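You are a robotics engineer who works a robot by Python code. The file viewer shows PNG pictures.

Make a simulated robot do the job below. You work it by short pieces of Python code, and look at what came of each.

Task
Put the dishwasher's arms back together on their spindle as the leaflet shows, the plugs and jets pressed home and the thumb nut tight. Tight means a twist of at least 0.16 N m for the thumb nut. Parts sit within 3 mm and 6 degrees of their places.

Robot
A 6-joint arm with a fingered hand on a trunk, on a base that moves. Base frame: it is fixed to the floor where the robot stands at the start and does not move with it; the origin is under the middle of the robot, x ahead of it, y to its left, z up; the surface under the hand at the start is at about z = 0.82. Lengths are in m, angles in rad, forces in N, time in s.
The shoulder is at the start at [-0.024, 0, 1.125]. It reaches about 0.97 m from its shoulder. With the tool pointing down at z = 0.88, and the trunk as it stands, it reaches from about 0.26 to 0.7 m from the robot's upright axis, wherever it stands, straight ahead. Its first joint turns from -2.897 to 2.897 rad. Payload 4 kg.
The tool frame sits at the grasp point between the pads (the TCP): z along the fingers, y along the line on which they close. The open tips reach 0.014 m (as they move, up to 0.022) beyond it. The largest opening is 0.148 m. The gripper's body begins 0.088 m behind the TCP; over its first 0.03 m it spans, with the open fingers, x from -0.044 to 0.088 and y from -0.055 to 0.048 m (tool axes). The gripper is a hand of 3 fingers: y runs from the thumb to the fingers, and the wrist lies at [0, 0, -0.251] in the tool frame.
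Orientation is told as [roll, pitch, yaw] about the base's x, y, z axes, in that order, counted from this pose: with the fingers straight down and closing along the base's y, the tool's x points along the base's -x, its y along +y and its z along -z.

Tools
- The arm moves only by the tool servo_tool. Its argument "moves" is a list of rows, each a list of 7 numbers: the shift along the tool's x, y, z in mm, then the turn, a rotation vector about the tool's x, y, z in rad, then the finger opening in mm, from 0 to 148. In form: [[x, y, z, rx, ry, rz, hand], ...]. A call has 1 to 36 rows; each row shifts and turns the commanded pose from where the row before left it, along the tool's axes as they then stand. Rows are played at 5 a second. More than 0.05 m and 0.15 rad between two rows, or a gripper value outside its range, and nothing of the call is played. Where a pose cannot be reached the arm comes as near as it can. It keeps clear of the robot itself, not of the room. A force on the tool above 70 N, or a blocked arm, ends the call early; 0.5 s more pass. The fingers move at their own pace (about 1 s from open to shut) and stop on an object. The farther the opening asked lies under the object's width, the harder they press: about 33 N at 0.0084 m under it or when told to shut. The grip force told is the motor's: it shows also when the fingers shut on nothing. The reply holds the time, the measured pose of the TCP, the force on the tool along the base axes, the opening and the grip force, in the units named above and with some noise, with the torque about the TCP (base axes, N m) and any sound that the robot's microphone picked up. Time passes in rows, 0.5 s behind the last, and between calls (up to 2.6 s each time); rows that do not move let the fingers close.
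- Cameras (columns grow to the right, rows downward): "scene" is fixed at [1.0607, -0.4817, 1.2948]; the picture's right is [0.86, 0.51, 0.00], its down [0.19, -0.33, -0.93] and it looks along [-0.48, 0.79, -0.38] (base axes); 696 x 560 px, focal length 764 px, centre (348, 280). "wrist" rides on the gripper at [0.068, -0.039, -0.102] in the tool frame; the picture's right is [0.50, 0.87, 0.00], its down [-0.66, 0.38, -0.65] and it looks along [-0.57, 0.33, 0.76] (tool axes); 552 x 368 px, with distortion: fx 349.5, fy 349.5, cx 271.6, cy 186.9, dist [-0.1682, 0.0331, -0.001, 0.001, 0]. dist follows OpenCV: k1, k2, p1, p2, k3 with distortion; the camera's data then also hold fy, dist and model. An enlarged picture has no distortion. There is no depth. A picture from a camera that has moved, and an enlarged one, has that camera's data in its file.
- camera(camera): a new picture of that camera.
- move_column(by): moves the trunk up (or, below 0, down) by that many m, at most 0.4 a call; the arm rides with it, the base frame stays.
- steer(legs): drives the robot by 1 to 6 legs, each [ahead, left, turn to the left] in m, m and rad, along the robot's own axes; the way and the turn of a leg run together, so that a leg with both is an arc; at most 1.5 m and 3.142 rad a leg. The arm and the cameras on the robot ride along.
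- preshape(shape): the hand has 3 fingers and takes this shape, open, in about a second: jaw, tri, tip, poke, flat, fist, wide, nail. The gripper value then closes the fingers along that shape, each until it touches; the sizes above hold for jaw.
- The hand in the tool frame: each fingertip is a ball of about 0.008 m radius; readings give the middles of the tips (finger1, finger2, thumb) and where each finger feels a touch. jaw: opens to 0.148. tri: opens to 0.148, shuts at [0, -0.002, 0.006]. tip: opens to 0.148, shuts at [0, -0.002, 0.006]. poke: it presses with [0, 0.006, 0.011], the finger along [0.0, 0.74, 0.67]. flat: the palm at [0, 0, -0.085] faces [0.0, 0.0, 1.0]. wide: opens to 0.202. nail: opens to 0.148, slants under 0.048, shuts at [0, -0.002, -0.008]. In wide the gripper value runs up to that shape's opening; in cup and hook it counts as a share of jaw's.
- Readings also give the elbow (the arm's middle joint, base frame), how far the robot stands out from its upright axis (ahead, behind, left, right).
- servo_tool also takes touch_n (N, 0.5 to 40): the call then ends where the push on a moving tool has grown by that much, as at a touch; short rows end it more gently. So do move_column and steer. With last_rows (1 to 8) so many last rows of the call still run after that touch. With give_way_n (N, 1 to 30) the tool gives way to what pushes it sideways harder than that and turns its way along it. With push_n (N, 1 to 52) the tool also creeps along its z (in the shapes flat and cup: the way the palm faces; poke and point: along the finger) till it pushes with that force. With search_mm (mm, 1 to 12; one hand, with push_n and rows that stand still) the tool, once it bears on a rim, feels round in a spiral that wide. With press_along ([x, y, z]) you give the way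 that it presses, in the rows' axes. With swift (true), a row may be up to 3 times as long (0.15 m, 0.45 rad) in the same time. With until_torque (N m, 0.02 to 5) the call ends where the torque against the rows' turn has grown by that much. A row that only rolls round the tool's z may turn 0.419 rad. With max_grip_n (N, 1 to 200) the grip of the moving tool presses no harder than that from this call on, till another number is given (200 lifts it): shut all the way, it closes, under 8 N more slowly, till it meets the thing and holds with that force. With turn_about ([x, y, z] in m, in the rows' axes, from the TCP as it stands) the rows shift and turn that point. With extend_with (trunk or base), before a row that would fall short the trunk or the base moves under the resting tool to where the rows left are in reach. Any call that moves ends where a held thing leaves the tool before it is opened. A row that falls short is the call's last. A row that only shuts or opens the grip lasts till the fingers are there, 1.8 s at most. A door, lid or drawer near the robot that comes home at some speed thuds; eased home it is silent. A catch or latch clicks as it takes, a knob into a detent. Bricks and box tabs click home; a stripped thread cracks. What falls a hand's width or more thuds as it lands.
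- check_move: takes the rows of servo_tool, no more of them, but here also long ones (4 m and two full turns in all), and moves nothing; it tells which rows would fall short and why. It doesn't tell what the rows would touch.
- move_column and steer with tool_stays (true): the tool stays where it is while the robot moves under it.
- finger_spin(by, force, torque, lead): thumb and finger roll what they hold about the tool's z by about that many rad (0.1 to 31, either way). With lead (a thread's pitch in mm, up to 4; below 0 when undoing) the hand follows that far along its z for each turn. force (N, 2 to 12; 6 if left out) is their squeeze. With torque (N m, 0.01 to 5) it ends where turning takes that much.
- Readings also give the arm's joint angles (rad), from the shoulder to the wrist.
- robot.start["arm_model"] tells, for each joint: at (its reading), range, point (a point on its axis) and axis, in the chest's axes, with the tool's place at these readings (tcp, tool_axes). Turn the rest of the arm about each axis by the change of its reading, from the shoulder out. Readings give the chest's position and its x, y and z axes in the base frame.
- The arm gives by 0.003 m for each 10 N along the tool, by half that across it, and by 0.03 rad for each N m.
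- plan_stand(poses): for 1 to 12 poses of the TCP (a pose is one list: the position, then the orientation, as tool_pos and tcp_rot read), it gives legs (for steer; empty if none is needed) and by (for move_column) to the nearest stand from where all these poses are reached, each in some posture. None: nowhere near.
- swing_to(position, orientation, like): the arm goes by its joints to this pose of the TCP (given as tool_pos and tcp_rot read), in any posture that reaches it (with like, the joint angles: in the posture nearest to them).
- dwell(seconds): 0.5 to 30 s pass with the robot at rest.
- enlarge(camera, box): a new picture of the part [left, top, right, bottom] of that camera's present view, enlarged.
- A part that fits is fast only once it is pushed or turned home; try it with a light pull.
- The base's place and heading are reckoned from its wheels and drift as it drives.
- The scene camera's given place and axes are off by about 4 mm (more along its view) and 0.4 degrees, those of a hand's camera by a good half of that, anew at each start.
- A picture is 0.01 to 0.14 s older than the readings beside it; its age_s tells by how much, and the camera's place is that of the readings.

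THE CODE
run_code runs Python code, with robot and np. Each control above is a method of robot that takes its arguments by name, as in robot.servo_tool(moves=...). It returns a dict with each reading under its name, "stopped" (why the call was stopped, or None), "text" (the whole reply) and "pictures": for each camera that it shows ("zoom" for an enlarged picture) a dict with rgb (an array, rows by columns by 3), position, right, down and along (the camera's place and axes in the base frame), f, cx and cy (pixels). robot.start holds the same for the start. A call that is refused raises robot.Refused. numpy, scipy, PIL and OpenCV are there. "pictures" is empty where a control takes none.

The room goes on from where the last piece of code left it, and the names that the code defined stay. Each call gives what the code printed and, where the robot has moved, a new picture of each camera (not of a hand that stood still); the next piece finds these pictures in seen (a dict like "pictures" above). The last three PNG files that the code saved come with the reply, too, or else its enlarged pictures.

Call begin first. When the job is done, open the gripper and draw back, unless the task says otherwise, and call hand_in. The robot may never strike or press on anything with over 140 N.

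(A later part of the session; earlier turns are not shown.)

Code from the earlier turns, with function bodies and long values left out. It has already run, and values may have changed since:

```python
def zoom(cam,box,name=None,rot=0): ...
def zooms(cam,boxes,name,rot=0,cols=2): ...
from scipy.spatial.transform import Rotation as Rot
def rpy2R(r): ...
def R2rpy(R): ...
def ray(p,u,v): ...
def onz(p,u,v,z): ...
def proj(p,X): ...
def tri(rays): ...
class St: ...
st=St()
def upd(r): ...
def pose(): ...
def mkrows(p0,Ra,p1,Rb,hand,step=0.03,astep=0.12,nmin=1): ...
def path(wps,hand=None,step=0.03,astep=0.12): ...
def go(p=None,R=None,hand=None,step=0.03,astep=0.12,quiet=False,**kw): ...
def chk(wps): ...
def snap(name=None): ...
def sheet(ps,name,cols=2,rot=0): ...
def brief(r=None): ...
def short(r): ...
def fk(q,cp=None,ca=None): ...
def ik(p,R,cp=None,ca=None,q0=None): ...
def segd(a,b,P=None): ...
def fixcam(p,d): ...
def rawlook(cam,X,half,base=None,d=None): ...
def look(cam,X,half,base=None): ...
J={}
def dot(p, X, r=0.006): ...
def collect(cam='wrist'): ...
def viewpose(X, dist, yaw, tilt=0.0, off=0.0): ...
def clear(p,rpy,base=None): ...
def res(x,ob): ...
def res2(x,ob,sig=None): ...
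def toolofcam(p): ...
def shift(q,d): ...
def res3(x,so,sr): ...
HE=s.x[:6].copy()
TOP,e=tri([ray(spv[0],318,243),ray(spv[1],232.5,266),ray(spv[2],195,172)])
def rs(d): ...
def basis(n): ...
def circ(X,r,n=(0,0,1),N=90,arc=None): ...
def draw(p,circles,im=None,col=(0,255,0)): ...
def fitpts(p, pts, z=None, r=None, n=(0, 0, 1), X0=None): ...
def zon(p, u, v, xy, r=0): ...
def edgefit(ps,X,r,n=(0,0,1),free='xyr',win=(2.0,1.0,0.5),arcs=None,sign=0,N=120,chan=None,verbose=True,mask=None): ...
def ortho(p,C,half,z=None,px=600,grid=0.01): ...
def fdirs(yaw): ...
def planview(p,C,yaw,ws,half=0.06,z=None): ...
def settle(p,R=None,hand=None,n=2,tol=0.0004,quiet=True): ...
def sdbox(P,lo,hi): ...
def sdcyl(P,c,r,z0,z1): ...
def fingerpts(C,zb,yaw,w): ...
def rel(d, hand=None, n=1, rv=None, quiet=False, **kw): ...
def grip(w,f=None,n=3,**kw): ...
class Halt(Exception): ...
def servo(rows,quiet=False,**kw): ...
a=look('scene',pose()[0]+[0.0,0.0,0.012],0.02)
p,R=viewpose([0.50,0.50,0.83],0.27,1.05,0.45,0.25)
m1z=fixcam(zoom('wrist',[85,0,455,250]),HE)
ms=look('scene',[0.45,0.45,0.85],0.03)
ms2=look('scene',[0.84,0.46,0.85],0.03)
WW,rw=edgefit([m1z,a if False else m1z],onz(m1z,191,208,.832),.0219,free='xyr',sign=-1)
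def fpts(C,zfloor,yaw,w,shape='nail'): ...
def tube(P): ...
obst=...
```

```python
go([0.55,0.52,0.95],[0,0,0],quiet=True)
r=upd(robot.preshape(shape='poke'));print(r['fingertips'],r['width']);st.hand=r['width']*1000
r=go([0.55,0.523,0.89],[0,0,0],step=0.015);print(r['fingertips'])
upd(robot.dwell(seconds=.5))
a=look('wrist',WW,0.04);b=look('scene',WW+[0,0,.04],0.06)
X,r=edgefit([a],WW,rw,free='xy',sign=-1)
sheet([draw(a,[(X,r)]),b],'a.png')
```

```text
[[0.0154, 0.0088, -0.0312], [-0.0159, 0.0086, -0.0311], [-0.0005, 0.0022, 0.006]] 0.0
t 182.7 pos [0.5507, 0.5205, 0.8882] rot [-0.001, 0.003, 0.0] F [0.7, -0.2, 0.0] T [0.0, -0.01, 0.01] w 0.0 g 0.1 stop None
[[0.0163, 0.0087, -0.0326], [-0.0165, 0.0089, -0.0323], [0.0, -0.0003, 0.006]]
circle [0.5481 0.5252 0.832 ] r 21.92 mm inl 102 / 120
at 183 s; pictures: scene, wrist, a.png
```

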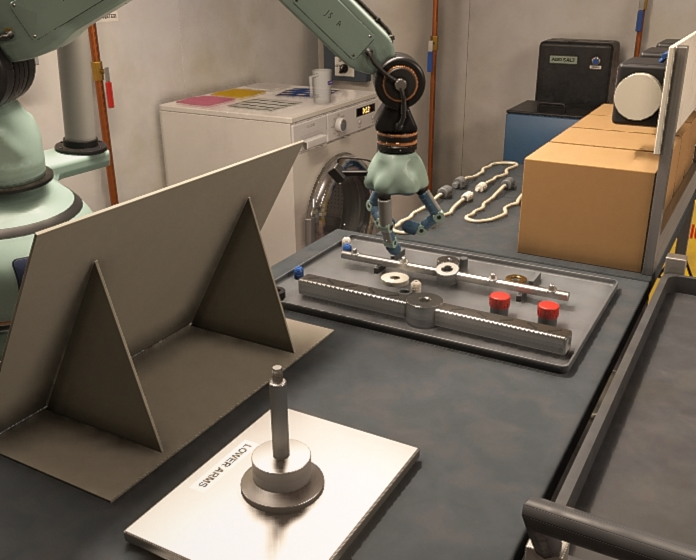

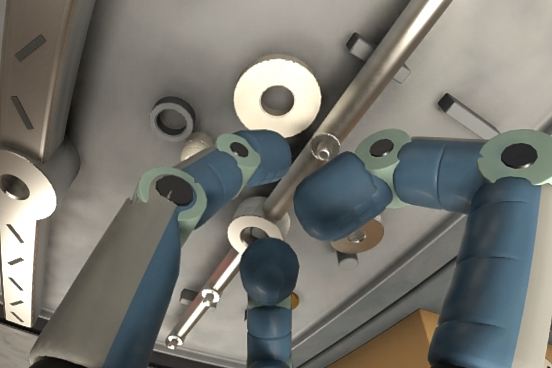

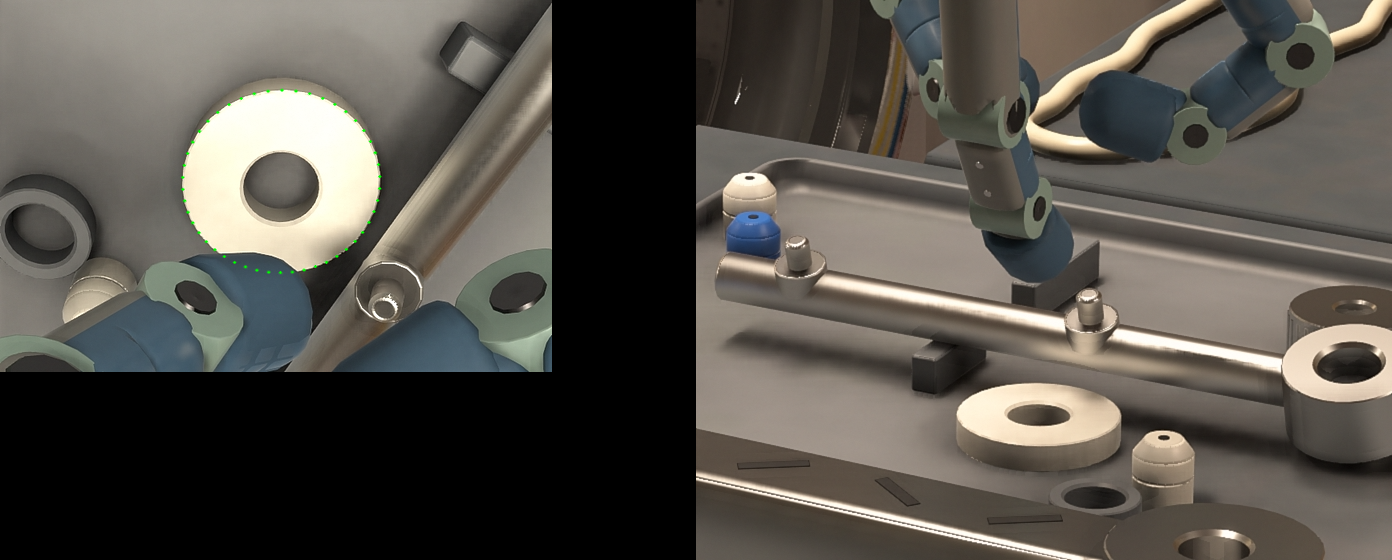

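```python
WW=X
go([WW[0],WW[1]-0.001,0.856],[0,0,0],step=0.008,touch_n=3)
r=go([WW[0],WW[1]-0.001,0.838],[0,0,0],step=0.0012,touch_n=2)
b=look('scene',WW+[0,0,.01],0.03)
r=rel([0.53-WW[0],0.476-WW[1],0],n=14)
b2=look('scene',[0.53,0.48,0.84],0.03)
rel([0,0,0.05],n=5)
a=look('wrist',[0.53,0.476,0.832],0.04)
sheet([b,b2,a],'a.png')
```

```text
t 184.9 pos [0.5469, 0.5251, 0.8569] rot [-0.001, 0.003, 0.0] F [-0.7, 0.2, -0.5] T [0.01, -0.02, 0.02] w 0.0 g 0.0 stop None
t 188.8 pos [0.5486, 0.5237, 0.8391] rot [-0.001, 0.003, 0.0] F [-0.1, -0.3, 0.0] T [0.0, -0.02, 0.01] w 0.0 g 0.1 stop stopped in row 16: the force on the tool changed by as much as was asked; the commanded pose now lies on the row's line, as far along as the tool got
    touch : [None, None, [0.0, 0.0016, 0.0126]]
    stopped in row 16 : the force on the tool changed by as much as was asked; the commanded pose now lies on the row's line, as far along as the tool got
t 191.9 pos [0.5299, 0.476, 0.8408] rot [-0.001, 0.001, -0.002] F [0.9, 0.5, 3.8] T [0.03, -0.01, 0.02] w 0.0 g 0.1 stop None
    touch : [None, None, [0.0005, -0.0004, 0.0131]]
t 193.4 pos [0.5298, 0.4734, 0.8886] rot [-0.001, 0.001, 0.0] F [0.3, 0.3, -0.6] T [-0.02, 0.01, -0.01] w 0.0 g 0.0 stop None
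at 193 s; pictures: scene, wrist, a.png
```

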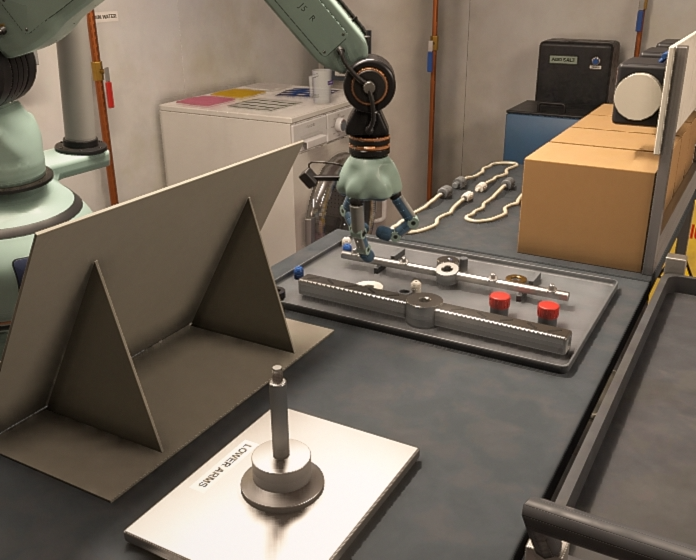

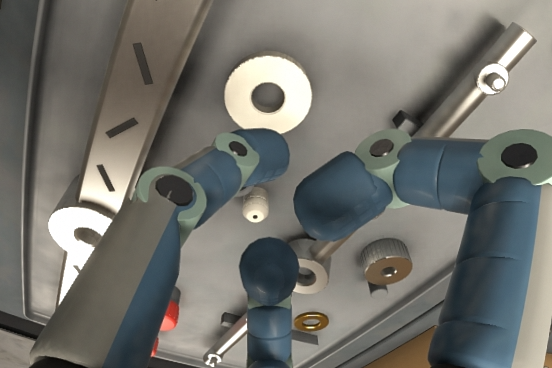

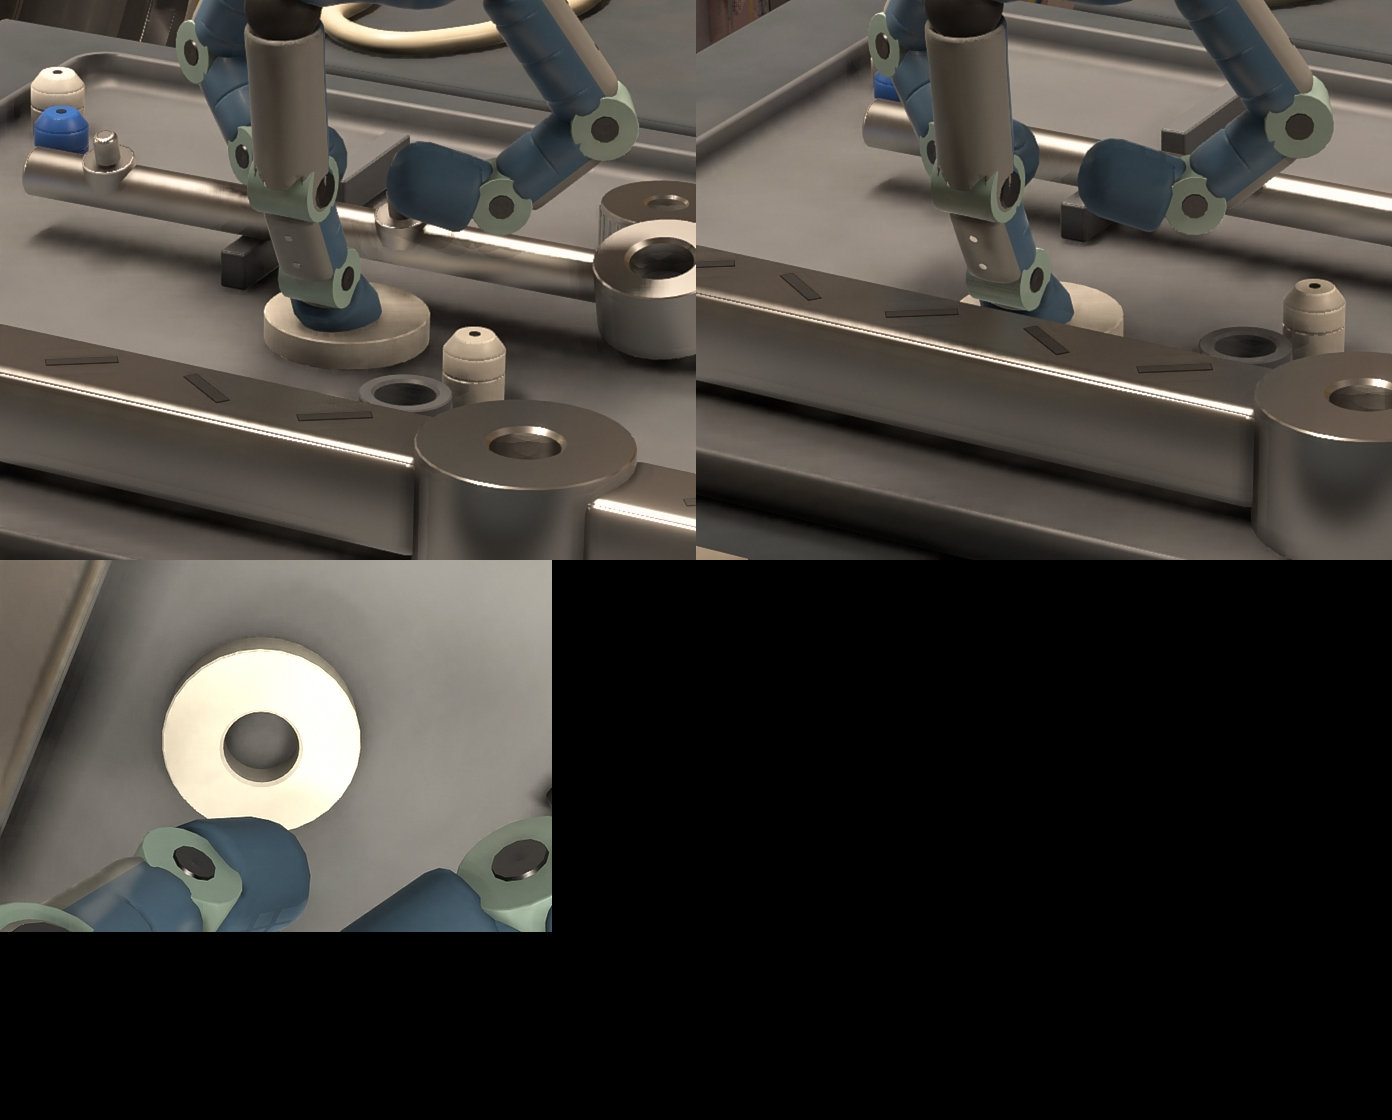

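```python
WW,_=edgefit([a],[0.529,0.473,.832],rw,free='xy',sign=-1,win=(4,1.5,.6))
go([WW[0],WW[1],0.925],[0,0,0.5],quiet=True)
upd(robot.preshape(shape='nail'))
go([WW[0],WW[1],0.90],[0,0,1.05],hand=49,quiet=True);r=grip(49,n=4);print(r['fingertips'])
go([WW[0],WW[1],0.845],[0,0,1.05],step=0.008,touch_n=3)
a=look('wrist',WW,0.04);X,r=edgefit([a],WW,rw,free='xy',sign=-1,win=(4,1.5,.6))
b=look('scene',WW+[0,0,.02],0.04)
sheet([draw(a,[(X,r)]),b],'a.png')
```

```text
circle [0.5301 0.4723 0.832 ] r 21.92 mm inl 100 / 120
t 198.2 pos [0.5301, 0.4729, 0.8969] rot [-0.001, 0.002, 1.052] F [0.4, 0.4, 0.6] T [-0.01, -0.02, 0.03] w 0.0494 g 0.1 stop None
    mean force : [0.03, -0.05, 0.02]
[[0.0278, 0.0156, -0.0078], [-0.0284, 0.016, -0.0082], [-0.0003, -0.0322, -0.0072]]
t 200.7 pos [0.5312, 0.4728, 0.8475] rot [-0.001, 0.002, 1.052] F [-1.4, 0.4, -0.4] T [0.0, 0.03, -0.03] w 0.0494 g 0.1 stop None
circle [0.5309 0.4726 0.832 ] r 21.92 mm inl 45 / 120
at 201 s; pictures: scene, wrist, a.png
```

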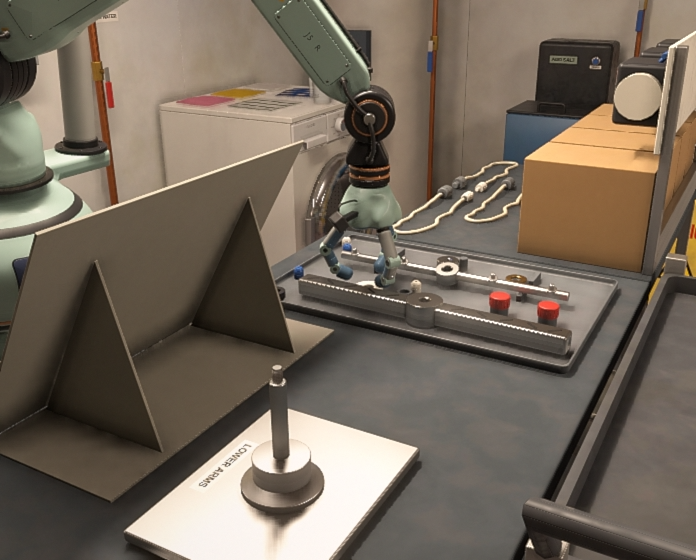

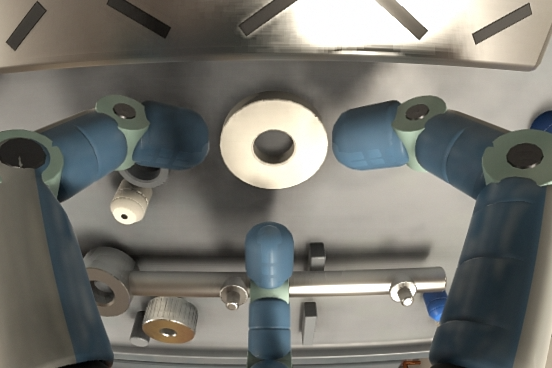

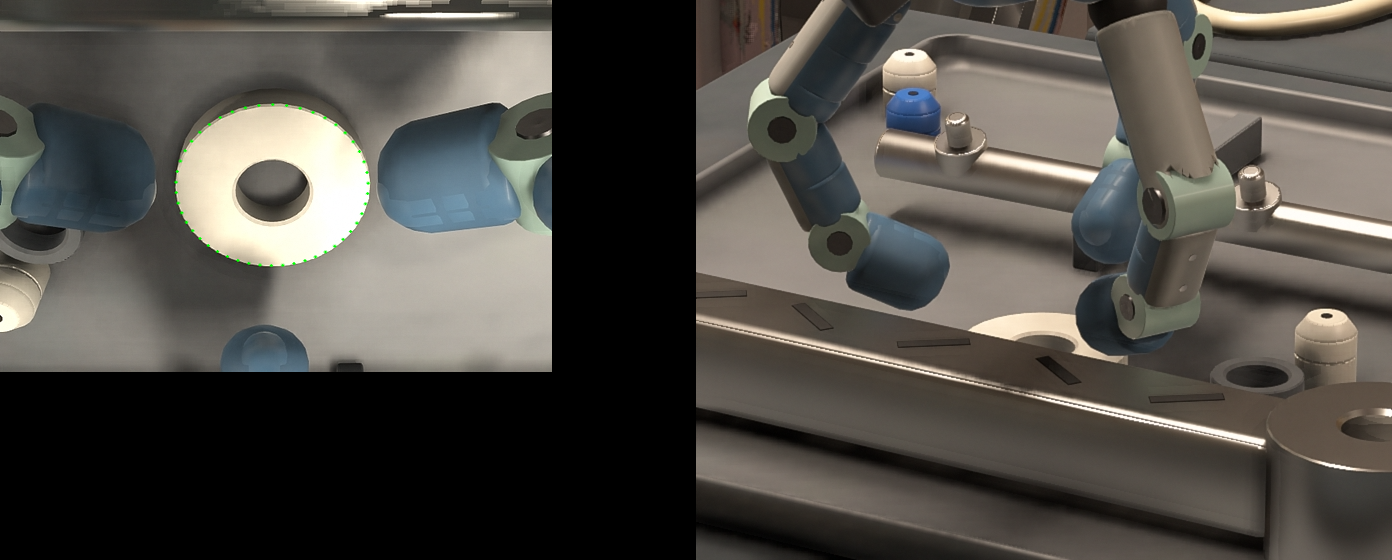

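```python
st.cmd=None
def cpose(): return pose() if st.cmd is None else st.cmd
def path(wps,hand=None,step=0.03,astep=0.12):
    p,R=cpose();rows=[]
    hand=st.hand if hand is None else hand
    for q,Q in wps:
        q=p if q is None else np.array(q,float)
        Q=R if Q is None else (np.array(Q) if np.ndim(Q)==2 else rpy2R(Q))
        rows+=mkrows(p,R,q,Q,hand,step,astep);p,R=q,Q
    return rows
def servo(rows,quiet=False,**kw):
    for i in range(0,len(rows),36):
        p,R=cpose()
        r=upd(robot.servo_tool(moves=rows[i:i+36],**kw)); st.hand=rows[i:i+36][-1][6]
        for row in rows[i:i+36]:
            p=p+R@np.array(row[:3])/1000;R=R@Rot.from_rotvec(row[3:6]).as_matrix()
        st.cmd=(p,R)
        if r['stopped'] or short(r) or any(k in kw for k in('push_n','give_way_n','turn_about')) or np.linalg.norm(p-pose()[0])>0.008: st.cmd=None
        if r['stopped'] or short(r): quiet=False;break
    if not quiet: brief()
    s=r['stopped'] or ''
    if short(r) or (s and 'as much as was asked' not in s and not kw.get('search_mm') and not kw.get('until_torque')): raise Halt(s or 'short')
    return r
def brief(r=None):
    r=r or st.r
    print('t',r.get('clock'),'pos',r['tool_pos'],'rot',r['tcp_rot'],'F',r.get('mean force',r['wrist_force']),'T',r['wrist_torque'],'w',r['width'],'g',r['gripper_force'],'STOP '+r['stopped'][:200] if r['stopped'] else '')
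    known={'stopped','mean force', 'text', 'clock', 'tool_pos', 'tcp_rot', 'wrist_force', 'wrist_torque', 'width', 'gripper_force', 'shape', 'fingertips', 'joint angles', 'elbow', "joints allow a turn about the tool's z of", 'trunk travel left (down, up)', 'robot x, y, heading', 'stands out', 'chest position', 'chest axes', 'pictures'}
    for k in r:
        if k not in known and not k.startswith('stopped'): print('   ',k,':',r[k])
r=rel([0,0,-0.026],n=18,touch_n=2.5)
r=grip(49,n=4,push_n=3)
r=grip(0,5,n=8,push_n=3);print(r['fingertips'])
r=rel([0,0,0.008],n=3)
for i in range(3):
    r=upd(robot.dwell(seconds=2));brief()
a=look('wrist',pose()[0],0.03);b=look('scene',WW+[0,0,.02],0.04)
sheet([a,b],'a.png')
```

```text
t 205.0 pos [0.5313, 0.473, 0.8247] rot [-0.001, 0.002, 1.052] F [0.2, 0.2, 0.4] T [-0.02, 0.02, 0.03] w 0.0489 g 0.0 STOP stopped in row 18: the force on the tool changed by as much as was asked; the commanded pose now lies on the row's line, as far along as the tool got
    touch : [[0.0227, 0.018, 0.0005], None, None]
t 205.9 pos [0.5312, 0.473, 0.8247] rot [-0.001, 0.0, 1.052] F [-0.39, 0.07, 2.88] T [0.03, 0.05, -0.02] w 0.0491 g 0.1 
    touch : [[0.0235, 0.0167, 0.0006], [-0.0238, 0.0152, 0.0012], None]
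t 207.9 pos [0.5325, 0.4726, 0.8233] rot [-0.002, 0.0, 1.052] F [0.15, -0.02, 2.0] T [-0.02, 0.03, -0.02] w 0.0392 g 4.8 
    touch : [[0.0187, 0.0102, -0.0068], [-0.0191, 0.0112, -0.0063], [-0.0006, -0.0222, -0.0073]]
[[0.0237, 0.0135, -0.0095], [-0.0235, 0.0141, -0.0091], [0.0, -0.0262, -0.0082]]
t 209.0 pos [0.531, 0.4728, 0.8305] rot [-0.002, 0.0, 1.052] F [-0.7, -0.8, -0.2] T [-0.02, -0.01, 0.01] w 0.039 g 5.1 
    touch : [[0.0183, 0.0121, -0.0082], [-0.019, 0.0106, -0.0076], [0.0002, -0.0199, -0.008]]
t 211.0 pos [0.5308, 0.4727, 0.8304] rot [-0.001, 0.002, 1.052] F [0.19, -0.14, -0.16] T [0.02, 0.02, 0.01] w 0.0388 g 5.1 
    touch : [[0.0177, 0.0118, -0.0082], [-0.0188, 0.0113, -0.0078], [-0.0002, -0.0201, -0.0083]]
t 213.0 pos [0.5308, 0.4727, 0.8304] rot [-0.001, 0.002, 1.052] F [0.01, -0.07, -0.35] T [0.05, 0.0, 0.04] w 0.0388 g 4.8 
    touch : [[0.0174, 0.0117, -0.0079], [-0.0184, 0.0111, -0.0076], [-0.0008, -0.0195, -0.0076]]
t 215.0 pos [0.5308, 0.4727, 0.8304] rot [-0.001, 0.002, 1.052] F [-0.2, -0.12, -0.26] T [-0.01, 0.04, -0.01] w 0.0387 g 4.9 
    touch : [[0.0192, 0.0118, -0.0084], [-0.0175, 0.0126, -0.0081], [-0.0004, -0.0201, -0.0081]]
at 215 s; pictures: scene, wrist, a.png
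```

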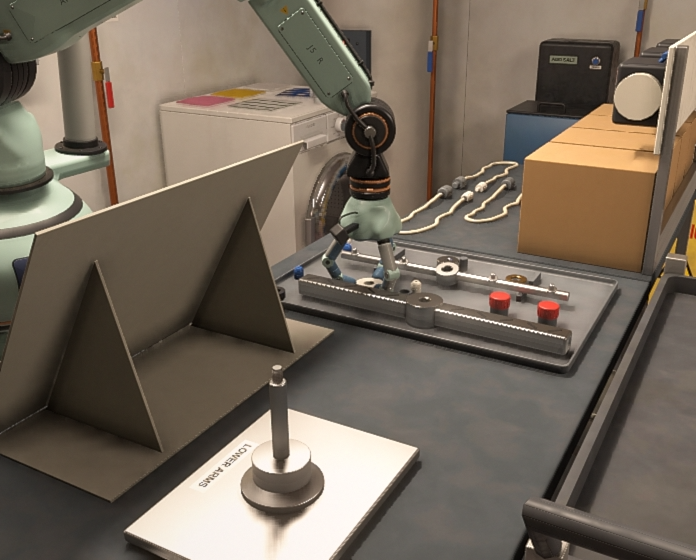

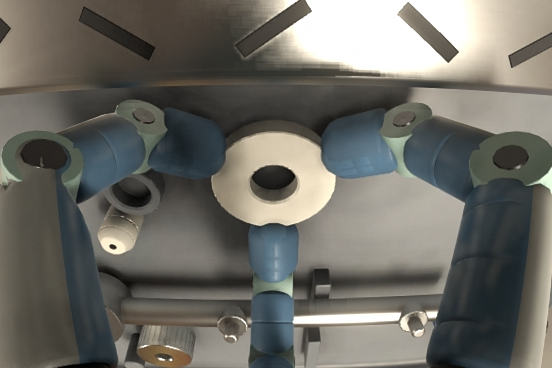

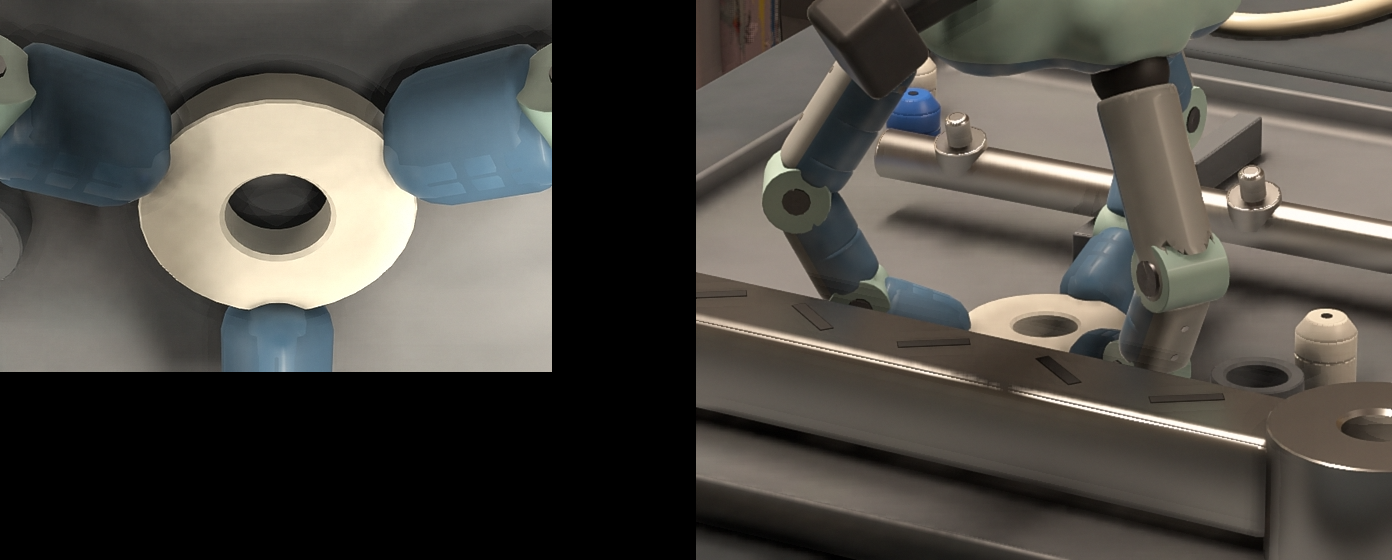

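```python
for p,y in(([0.53,0.473,0.89],1.05),([0.68,0.45,0.89],.8),([0.69,0.3,0.9],.5),([0.70,0.14,0.93],.2)): clear(p,[0,0,y])
rel([0,0,0.06],n=6)
servo(path([([0.68,0.46,0.90],[0,0,0.8]),([0.70,0.3,0.92],[0,0,0.4]),([0.70,0.15,0.95],[0,0,0.1]),([0.70,0.09,0.985],[0,0,0])],step=0.02))
go([0.7007,-0.0018,0.985],[0,0,0],step=0.02,quiet=True)
go([0.7007,-0.0018,0.972],[0,0,0],step=0.005);upd(robot.dwell(seconds=.5))
a=look('wrist',pose()[0],0.03);b=look('scene',pose()[0],0.025)
sheet([a,b],'a.png')
```

```text
[0.53  0.473 0.89 ] [0.   0.   1.05] err 0.0000 q [-0.46  0.78  0.    1.58 -0.06  0.71 -2.12] forearm 0.154 hand 0.146 cam 0.090
[0.68 0.45 0.89] [0.  0.  0.8] err 0.0000 q [-0.33  1.13  0.    0.81 -0.03  1.12 -2.03] forearm 0.132 hand 0.209 cam 0.182
[0.69 0.3  0.9 ] [0.  0.  0.5] err 0.0000 q [-0.12  1.02  0.    1.   -0.01  1.03 -1.95] forearm 0.133 hand 0.179 cam 0.160
[0.7  0.14 0.93] [0.  0.  0.2] err 0.0000 q [ 0.12  1.02  0.    0.91  0.01  1.12 -1.9 ] forearm 0.151 hand 0.186 cam 0.137
t 216.5 pos [0.5306, 0.4731, 0.8899] rot [-0.002, 0.0, 1.052] F [-0.1, -0.3, 0.8] T [0.06, -0.02, 0.0] w 0.0383 g 4.7 
    touch : [[0.0175, 0.0123, -0.0078], [-0.0189, 0.0112, -0.0069], [0.0004, -0.0195, -0.0078]]
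t 222.7 pos [0.6966, 0.0914, 0.9841] rot [0.005, 0.0, 0.0] F [-0.2, -0.7, -0.7] T [-0.03, 0.01, -0.01] w 0.0382 g 5.1 
    touch : [[0.0193, 0.0117, -0.0069], [-0.0183, 0.012, -0.0086], [-0.0007, -0.0195, -0.0086]]
t 225.2 pos [0.6973, -0.0032, 0.9697] rot [0.002, -0.001, -0.005] F [-0.1, 0.9, 0.9] T [-0.01, 0.01, 0.01] w 0.0382 g 5.2 
    touch : [[0.0178, 0.0124, -0.0065], [-0.019, 0.0108, -0.0077], [0.0002, -0.0193, -0.0079]]
at 226 s; pictures: scene, wrist, a.png
```

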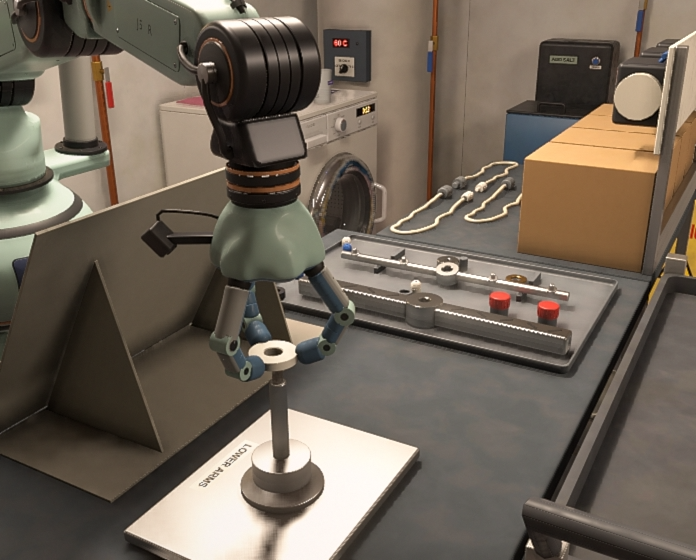

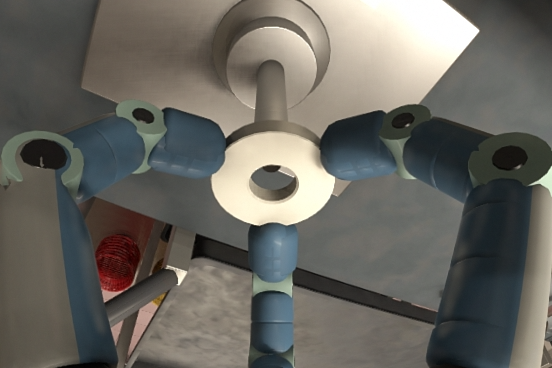

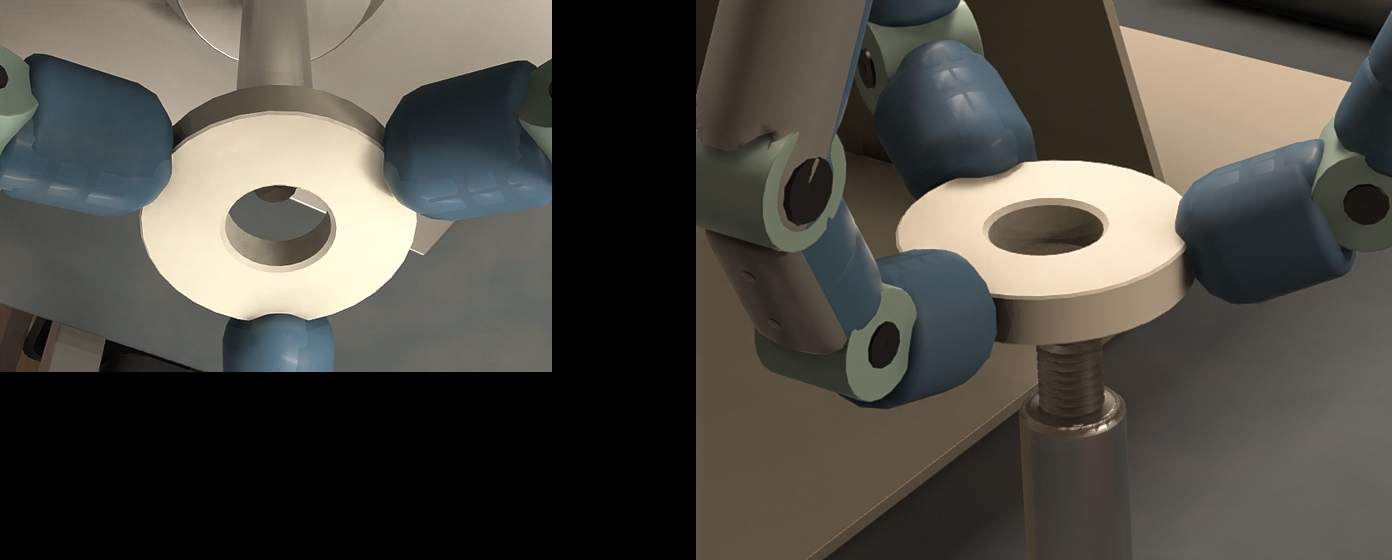

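```python
rel([0.0033,0.0012,0],n=2)
rel([0,0,-0.016],n=8,touch_n=2)
a=look('wrist',pose()[0],0.025);b=look('scene',pose()[0],0.025)
X,r=edgefit([b],[*TOP[:2],pose()[0][2]+.0075],.0214,free='xz',win=(2,1,.5))
sheet([draw(a,[(TOP,.004)]),draw(b,[(X,r),(TOP,.004)])],'a.png')
```

```text
t 226.6 pos [0.7025, -0.001, 0.969] rot [0.002, -0.001, -0.005] F [-0.4, -0.2, -0.5] T [-0.02, 0.01, 0.03] w 0.0382 g 4.9 
    touch : [[0.017, 0.012, -0.007], [-0.019, 0.011, -0.0063], [0.0003, -0.0199, -0.0088]]
t 228.6 pos [0.702, -0.0021, 0.9535] rot [0.002, -0.001, -0.005] F [0.0, -0.3, 0.1] T [-0.03, 0.01, 0.02] w 0.0382 g 5.1 
    touch : [[0.018, 0.0123, -0.0066], [-0.0183, 0.0109, -0.0071], [0.0004, -0.0196, -0.0076]]
circle [ 0.7029 -0.0019  0.9623] r 21.40 mm inl 44 / 120
at 229 s; pictures: scene, wrist, a.png
```

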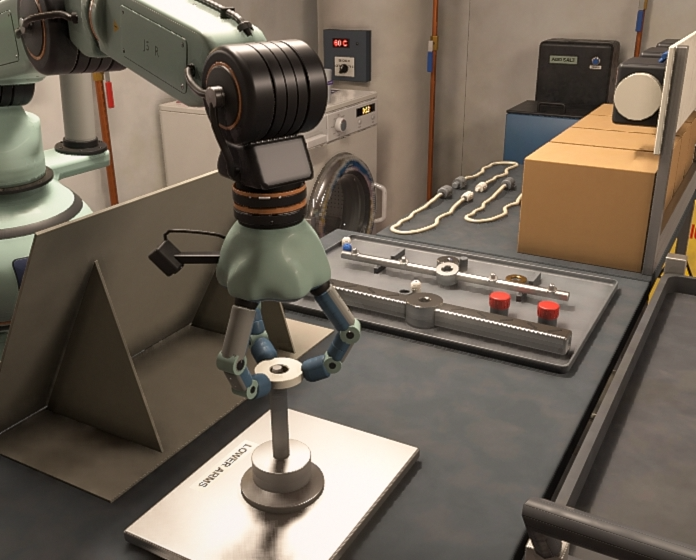

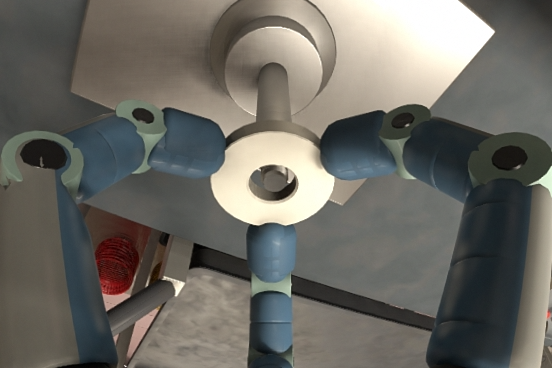

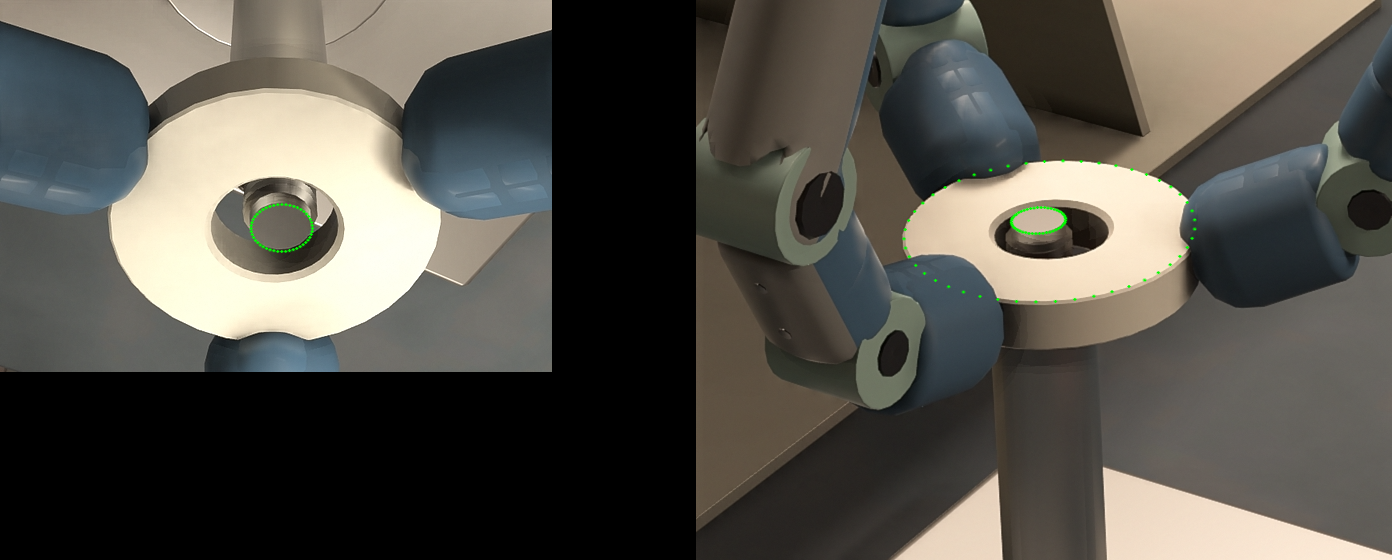

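```python
rel([-0.0016,-0.0003,0],n=2)
r=rel([0,0,-0.016],n=16,touch_n=3)
a=look('wrist',pose()[0],0.025);b=look('scene',pose()[0],0.025)
sheet([a,b],'a.png')
```

```text
t 229.4 pos [0.7007, -0.0022, 0.9546] rot [0.002, -0.001, -0.005] F [0.1, 1.5, -0.3] T [0.02, 0.02, 0.06] w 0.0382 g 5.3 
    touch : [[0.0181, 0.0123, -0.007], [-0.0194, 0.0112, -0.0072], [0.0003, -0.0204, -0.0085]]
t 231.8 pos [0.7002, -0.0021, 0.9463] rot [0.002, -0.001, -0.005] F [1.4, -1.0, 1.0] T [-0.01, 0.0, 0.02] w 0.0386 g 5.0 STOP stopped in row 10: the force on the tool changed by as much as was asked; the commanded pose now lies on the row's line, as far along as the tool got
    touch : [[0.0183, 0.0117, -0.0063], [-0.0186, 0.0113, -0.0081], [-0.0004, -0.0195, -0.0077]]
at 232 s; pictures: scene, wrist, a.png
```

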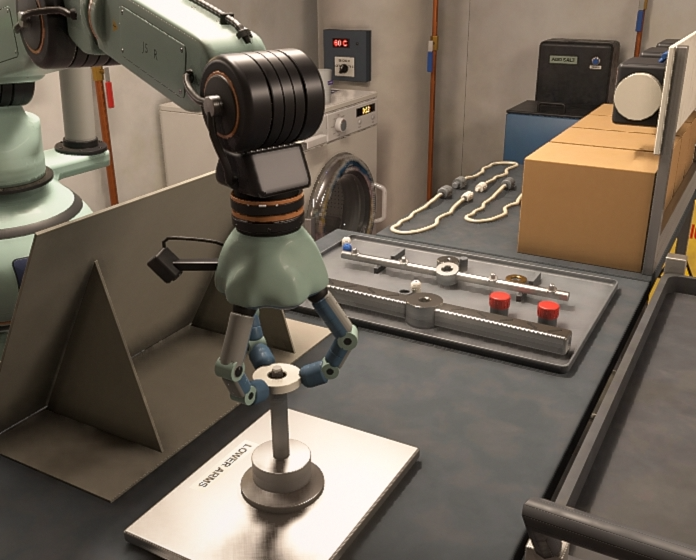

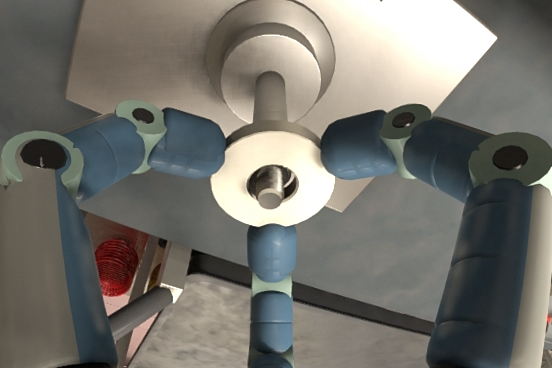

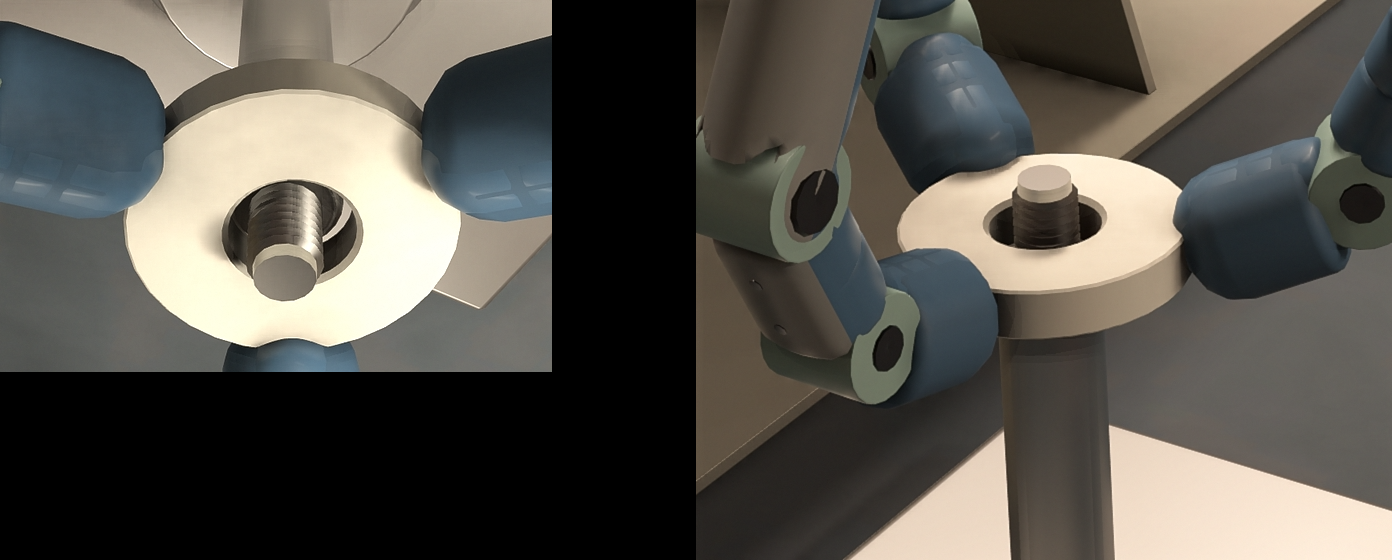

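```python
rel([0.0006,-0.0008,0],n=2)
r=rel([0,0,-0.012],n=12,touch_n=3,give_way_n=1)
a=look('wrist',pose()[0],0.025);b=look('scene',pose()[0],0.025)
sheet([a,b],'a.png')
```

```text
t 232.5 pos [0.701, -0.0021, 0.9468] rot [0.002, -0.001, -0.005] F [0.4, 0.2, -0.8] T [-0.01, 0.0, 0.0] w 0.0386 g 5.1 
    touch : [[0.0179, 0.0116, -0.0074], [-0.0189, 0.0117, -0.0083], [0.0003, -0.0207, -0.0073]]
t 235.2 pos [0.7009, -0.0023, 0.9355] rot [0.002, -0.001, -0.005] F [-0.4, -0.3, 0.1] T [-0.01, 0.0, 0.0] w 0.0386 g 4.4 
    touch : [[0.0174, 0.0114, -0.0068], [-0.0191, 0.0105, -0.0086], [-0.0003, -0.0201, -0.0085]]
at 235 s; pictures: scene, wrist, a.png
```

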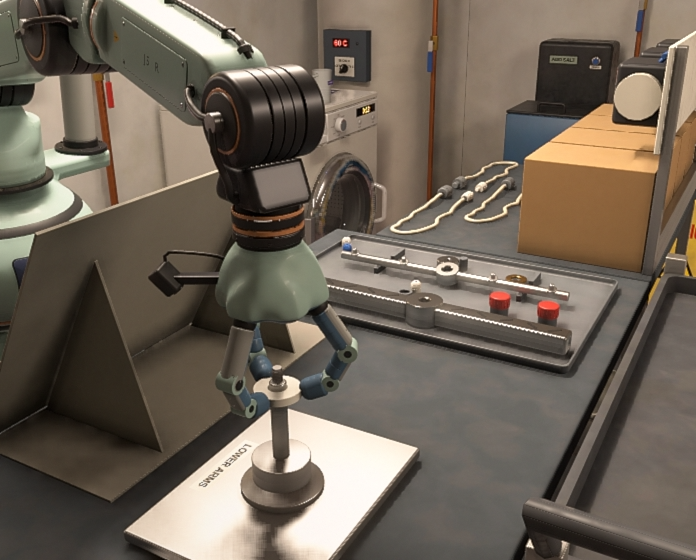

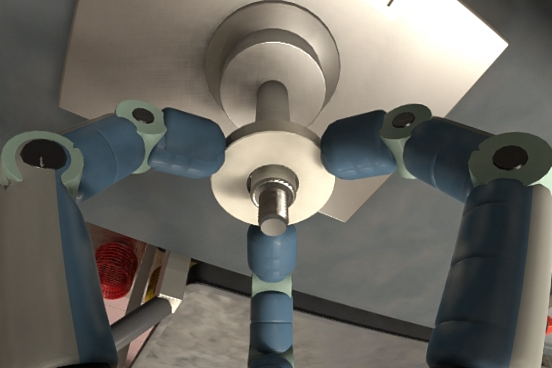

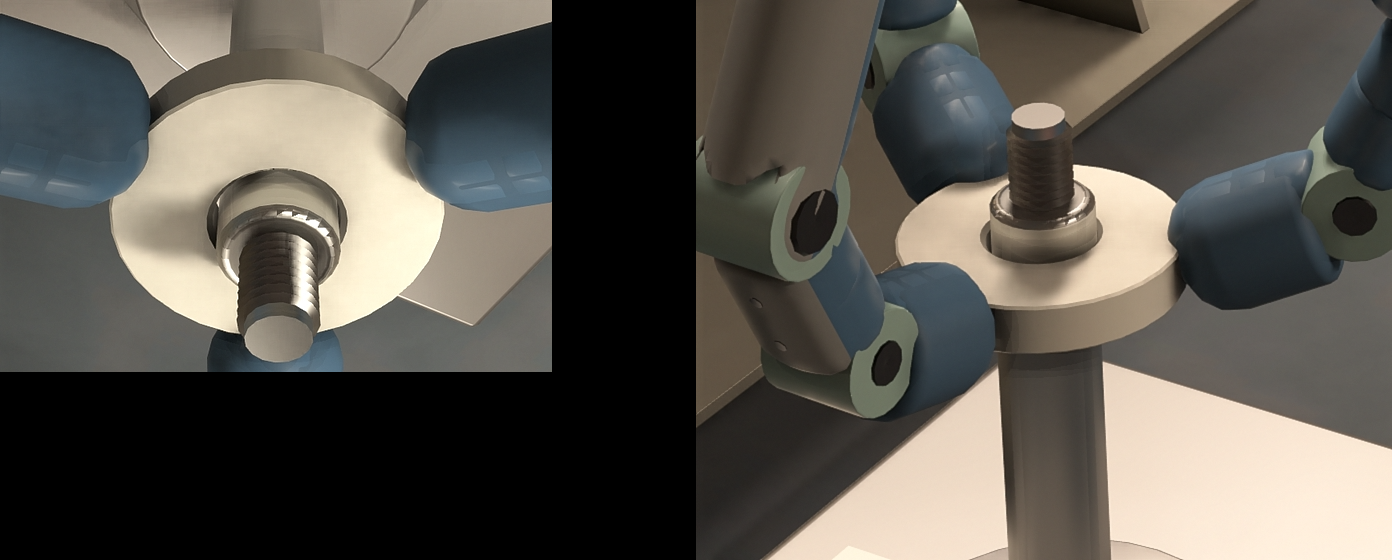

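```python
r=rel([0,0,0.882-pose()[0][2]],n=26,touch_n=4,give_way_n=1)
b=look('scene',[*TOP[:2],0.92],0.07)
if pose()[0][2]<0.89:
    grip(52,n=4);upd(robot.dwell(seconds=.5))
b2=look('scene',[*TOP[:2],0.88],0.03)
sheet([b,b2],'a.png')
```

```text
t 240.7 pos [0.7004, -0.0034, 0.8793] rot [0.002, -0.001, -0.005] F [-0.3, 0.9, -1.8] T [-0.02, 0.0, -0.02] w 0.0386 g 4.8 
    touch : [[0.0182, 0.0123, -0.0065], [-0.0188, 0.0106, -0.0064], [-0.0002, -0.0197, -0.0081]]
t 242.3 pos [0.7004, -0.0034, 0.8794] rot [0.002, -0.001, -0.005] F [-0.1, 0.15, 0.02] T [0.0, 0.0, 0.01] w 0.0513 g 0.0
at 243 s; pictures: scene, wrist, a.png
```

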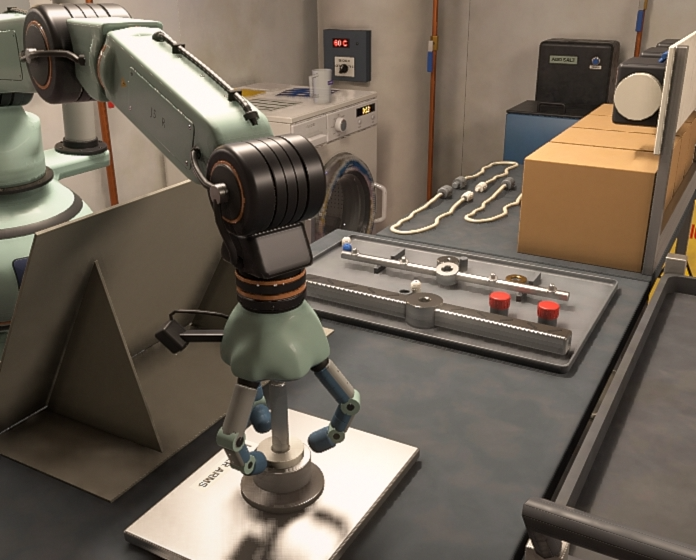

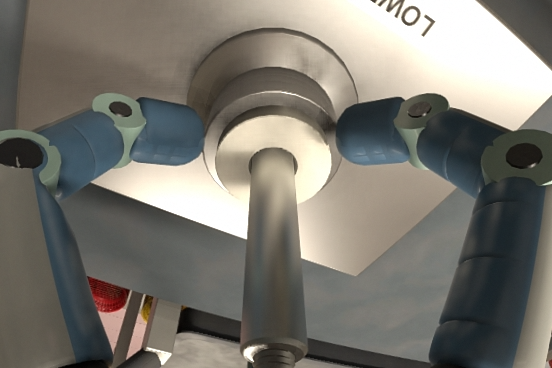

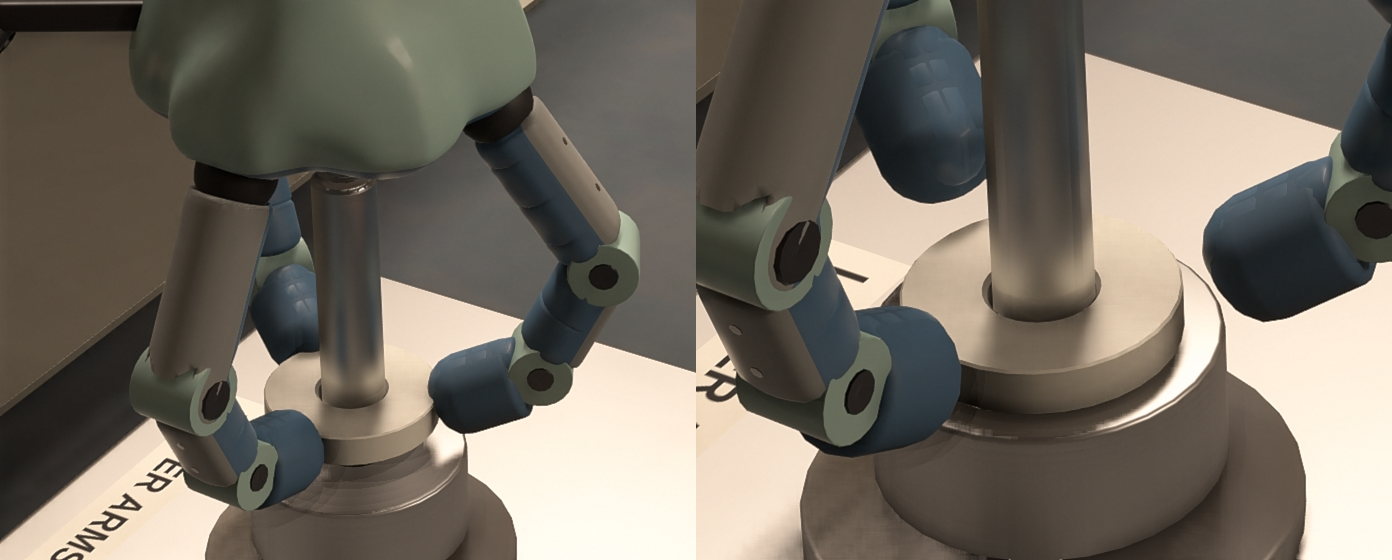

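```python
rel([0,0,0.13],n=8)
b=look('scene',[*TOP[:2],0.875],0.028);a=look('wrist',[*TOP[:2],0.875],0.03)
X,r=edgefit([b],[*TOP[:2],.877],.0215,free='xz',win=(2,1,.5),arcs=[(170,370)])
Xb,rb=edgefit([b],[*TOP[:2],.870],.0272,free='xz',win=(1.5,1,.5),arcs=[(210,390)])
sheet([b,draw(b,[(X,r),(Xb,rb)])],'a.png')
```

```text
t 244.9 pos [0.6984, -0.0047, 1.0111] rot [0.002, -0.001, -0.005] F [0.6, 0.4, -0.6] T [0.0, -0.02, 0.02] w 0.0513 g 0.1 
circle [ 0.7003 -0.0019  0.8779] r 21.50 mm inl 73 / 120
circle [ 0.7006 -0.0019  0.8705] r 27.20 mm inl 83 / 120
at 245 s; pictures: scene, wrist, a.png
```

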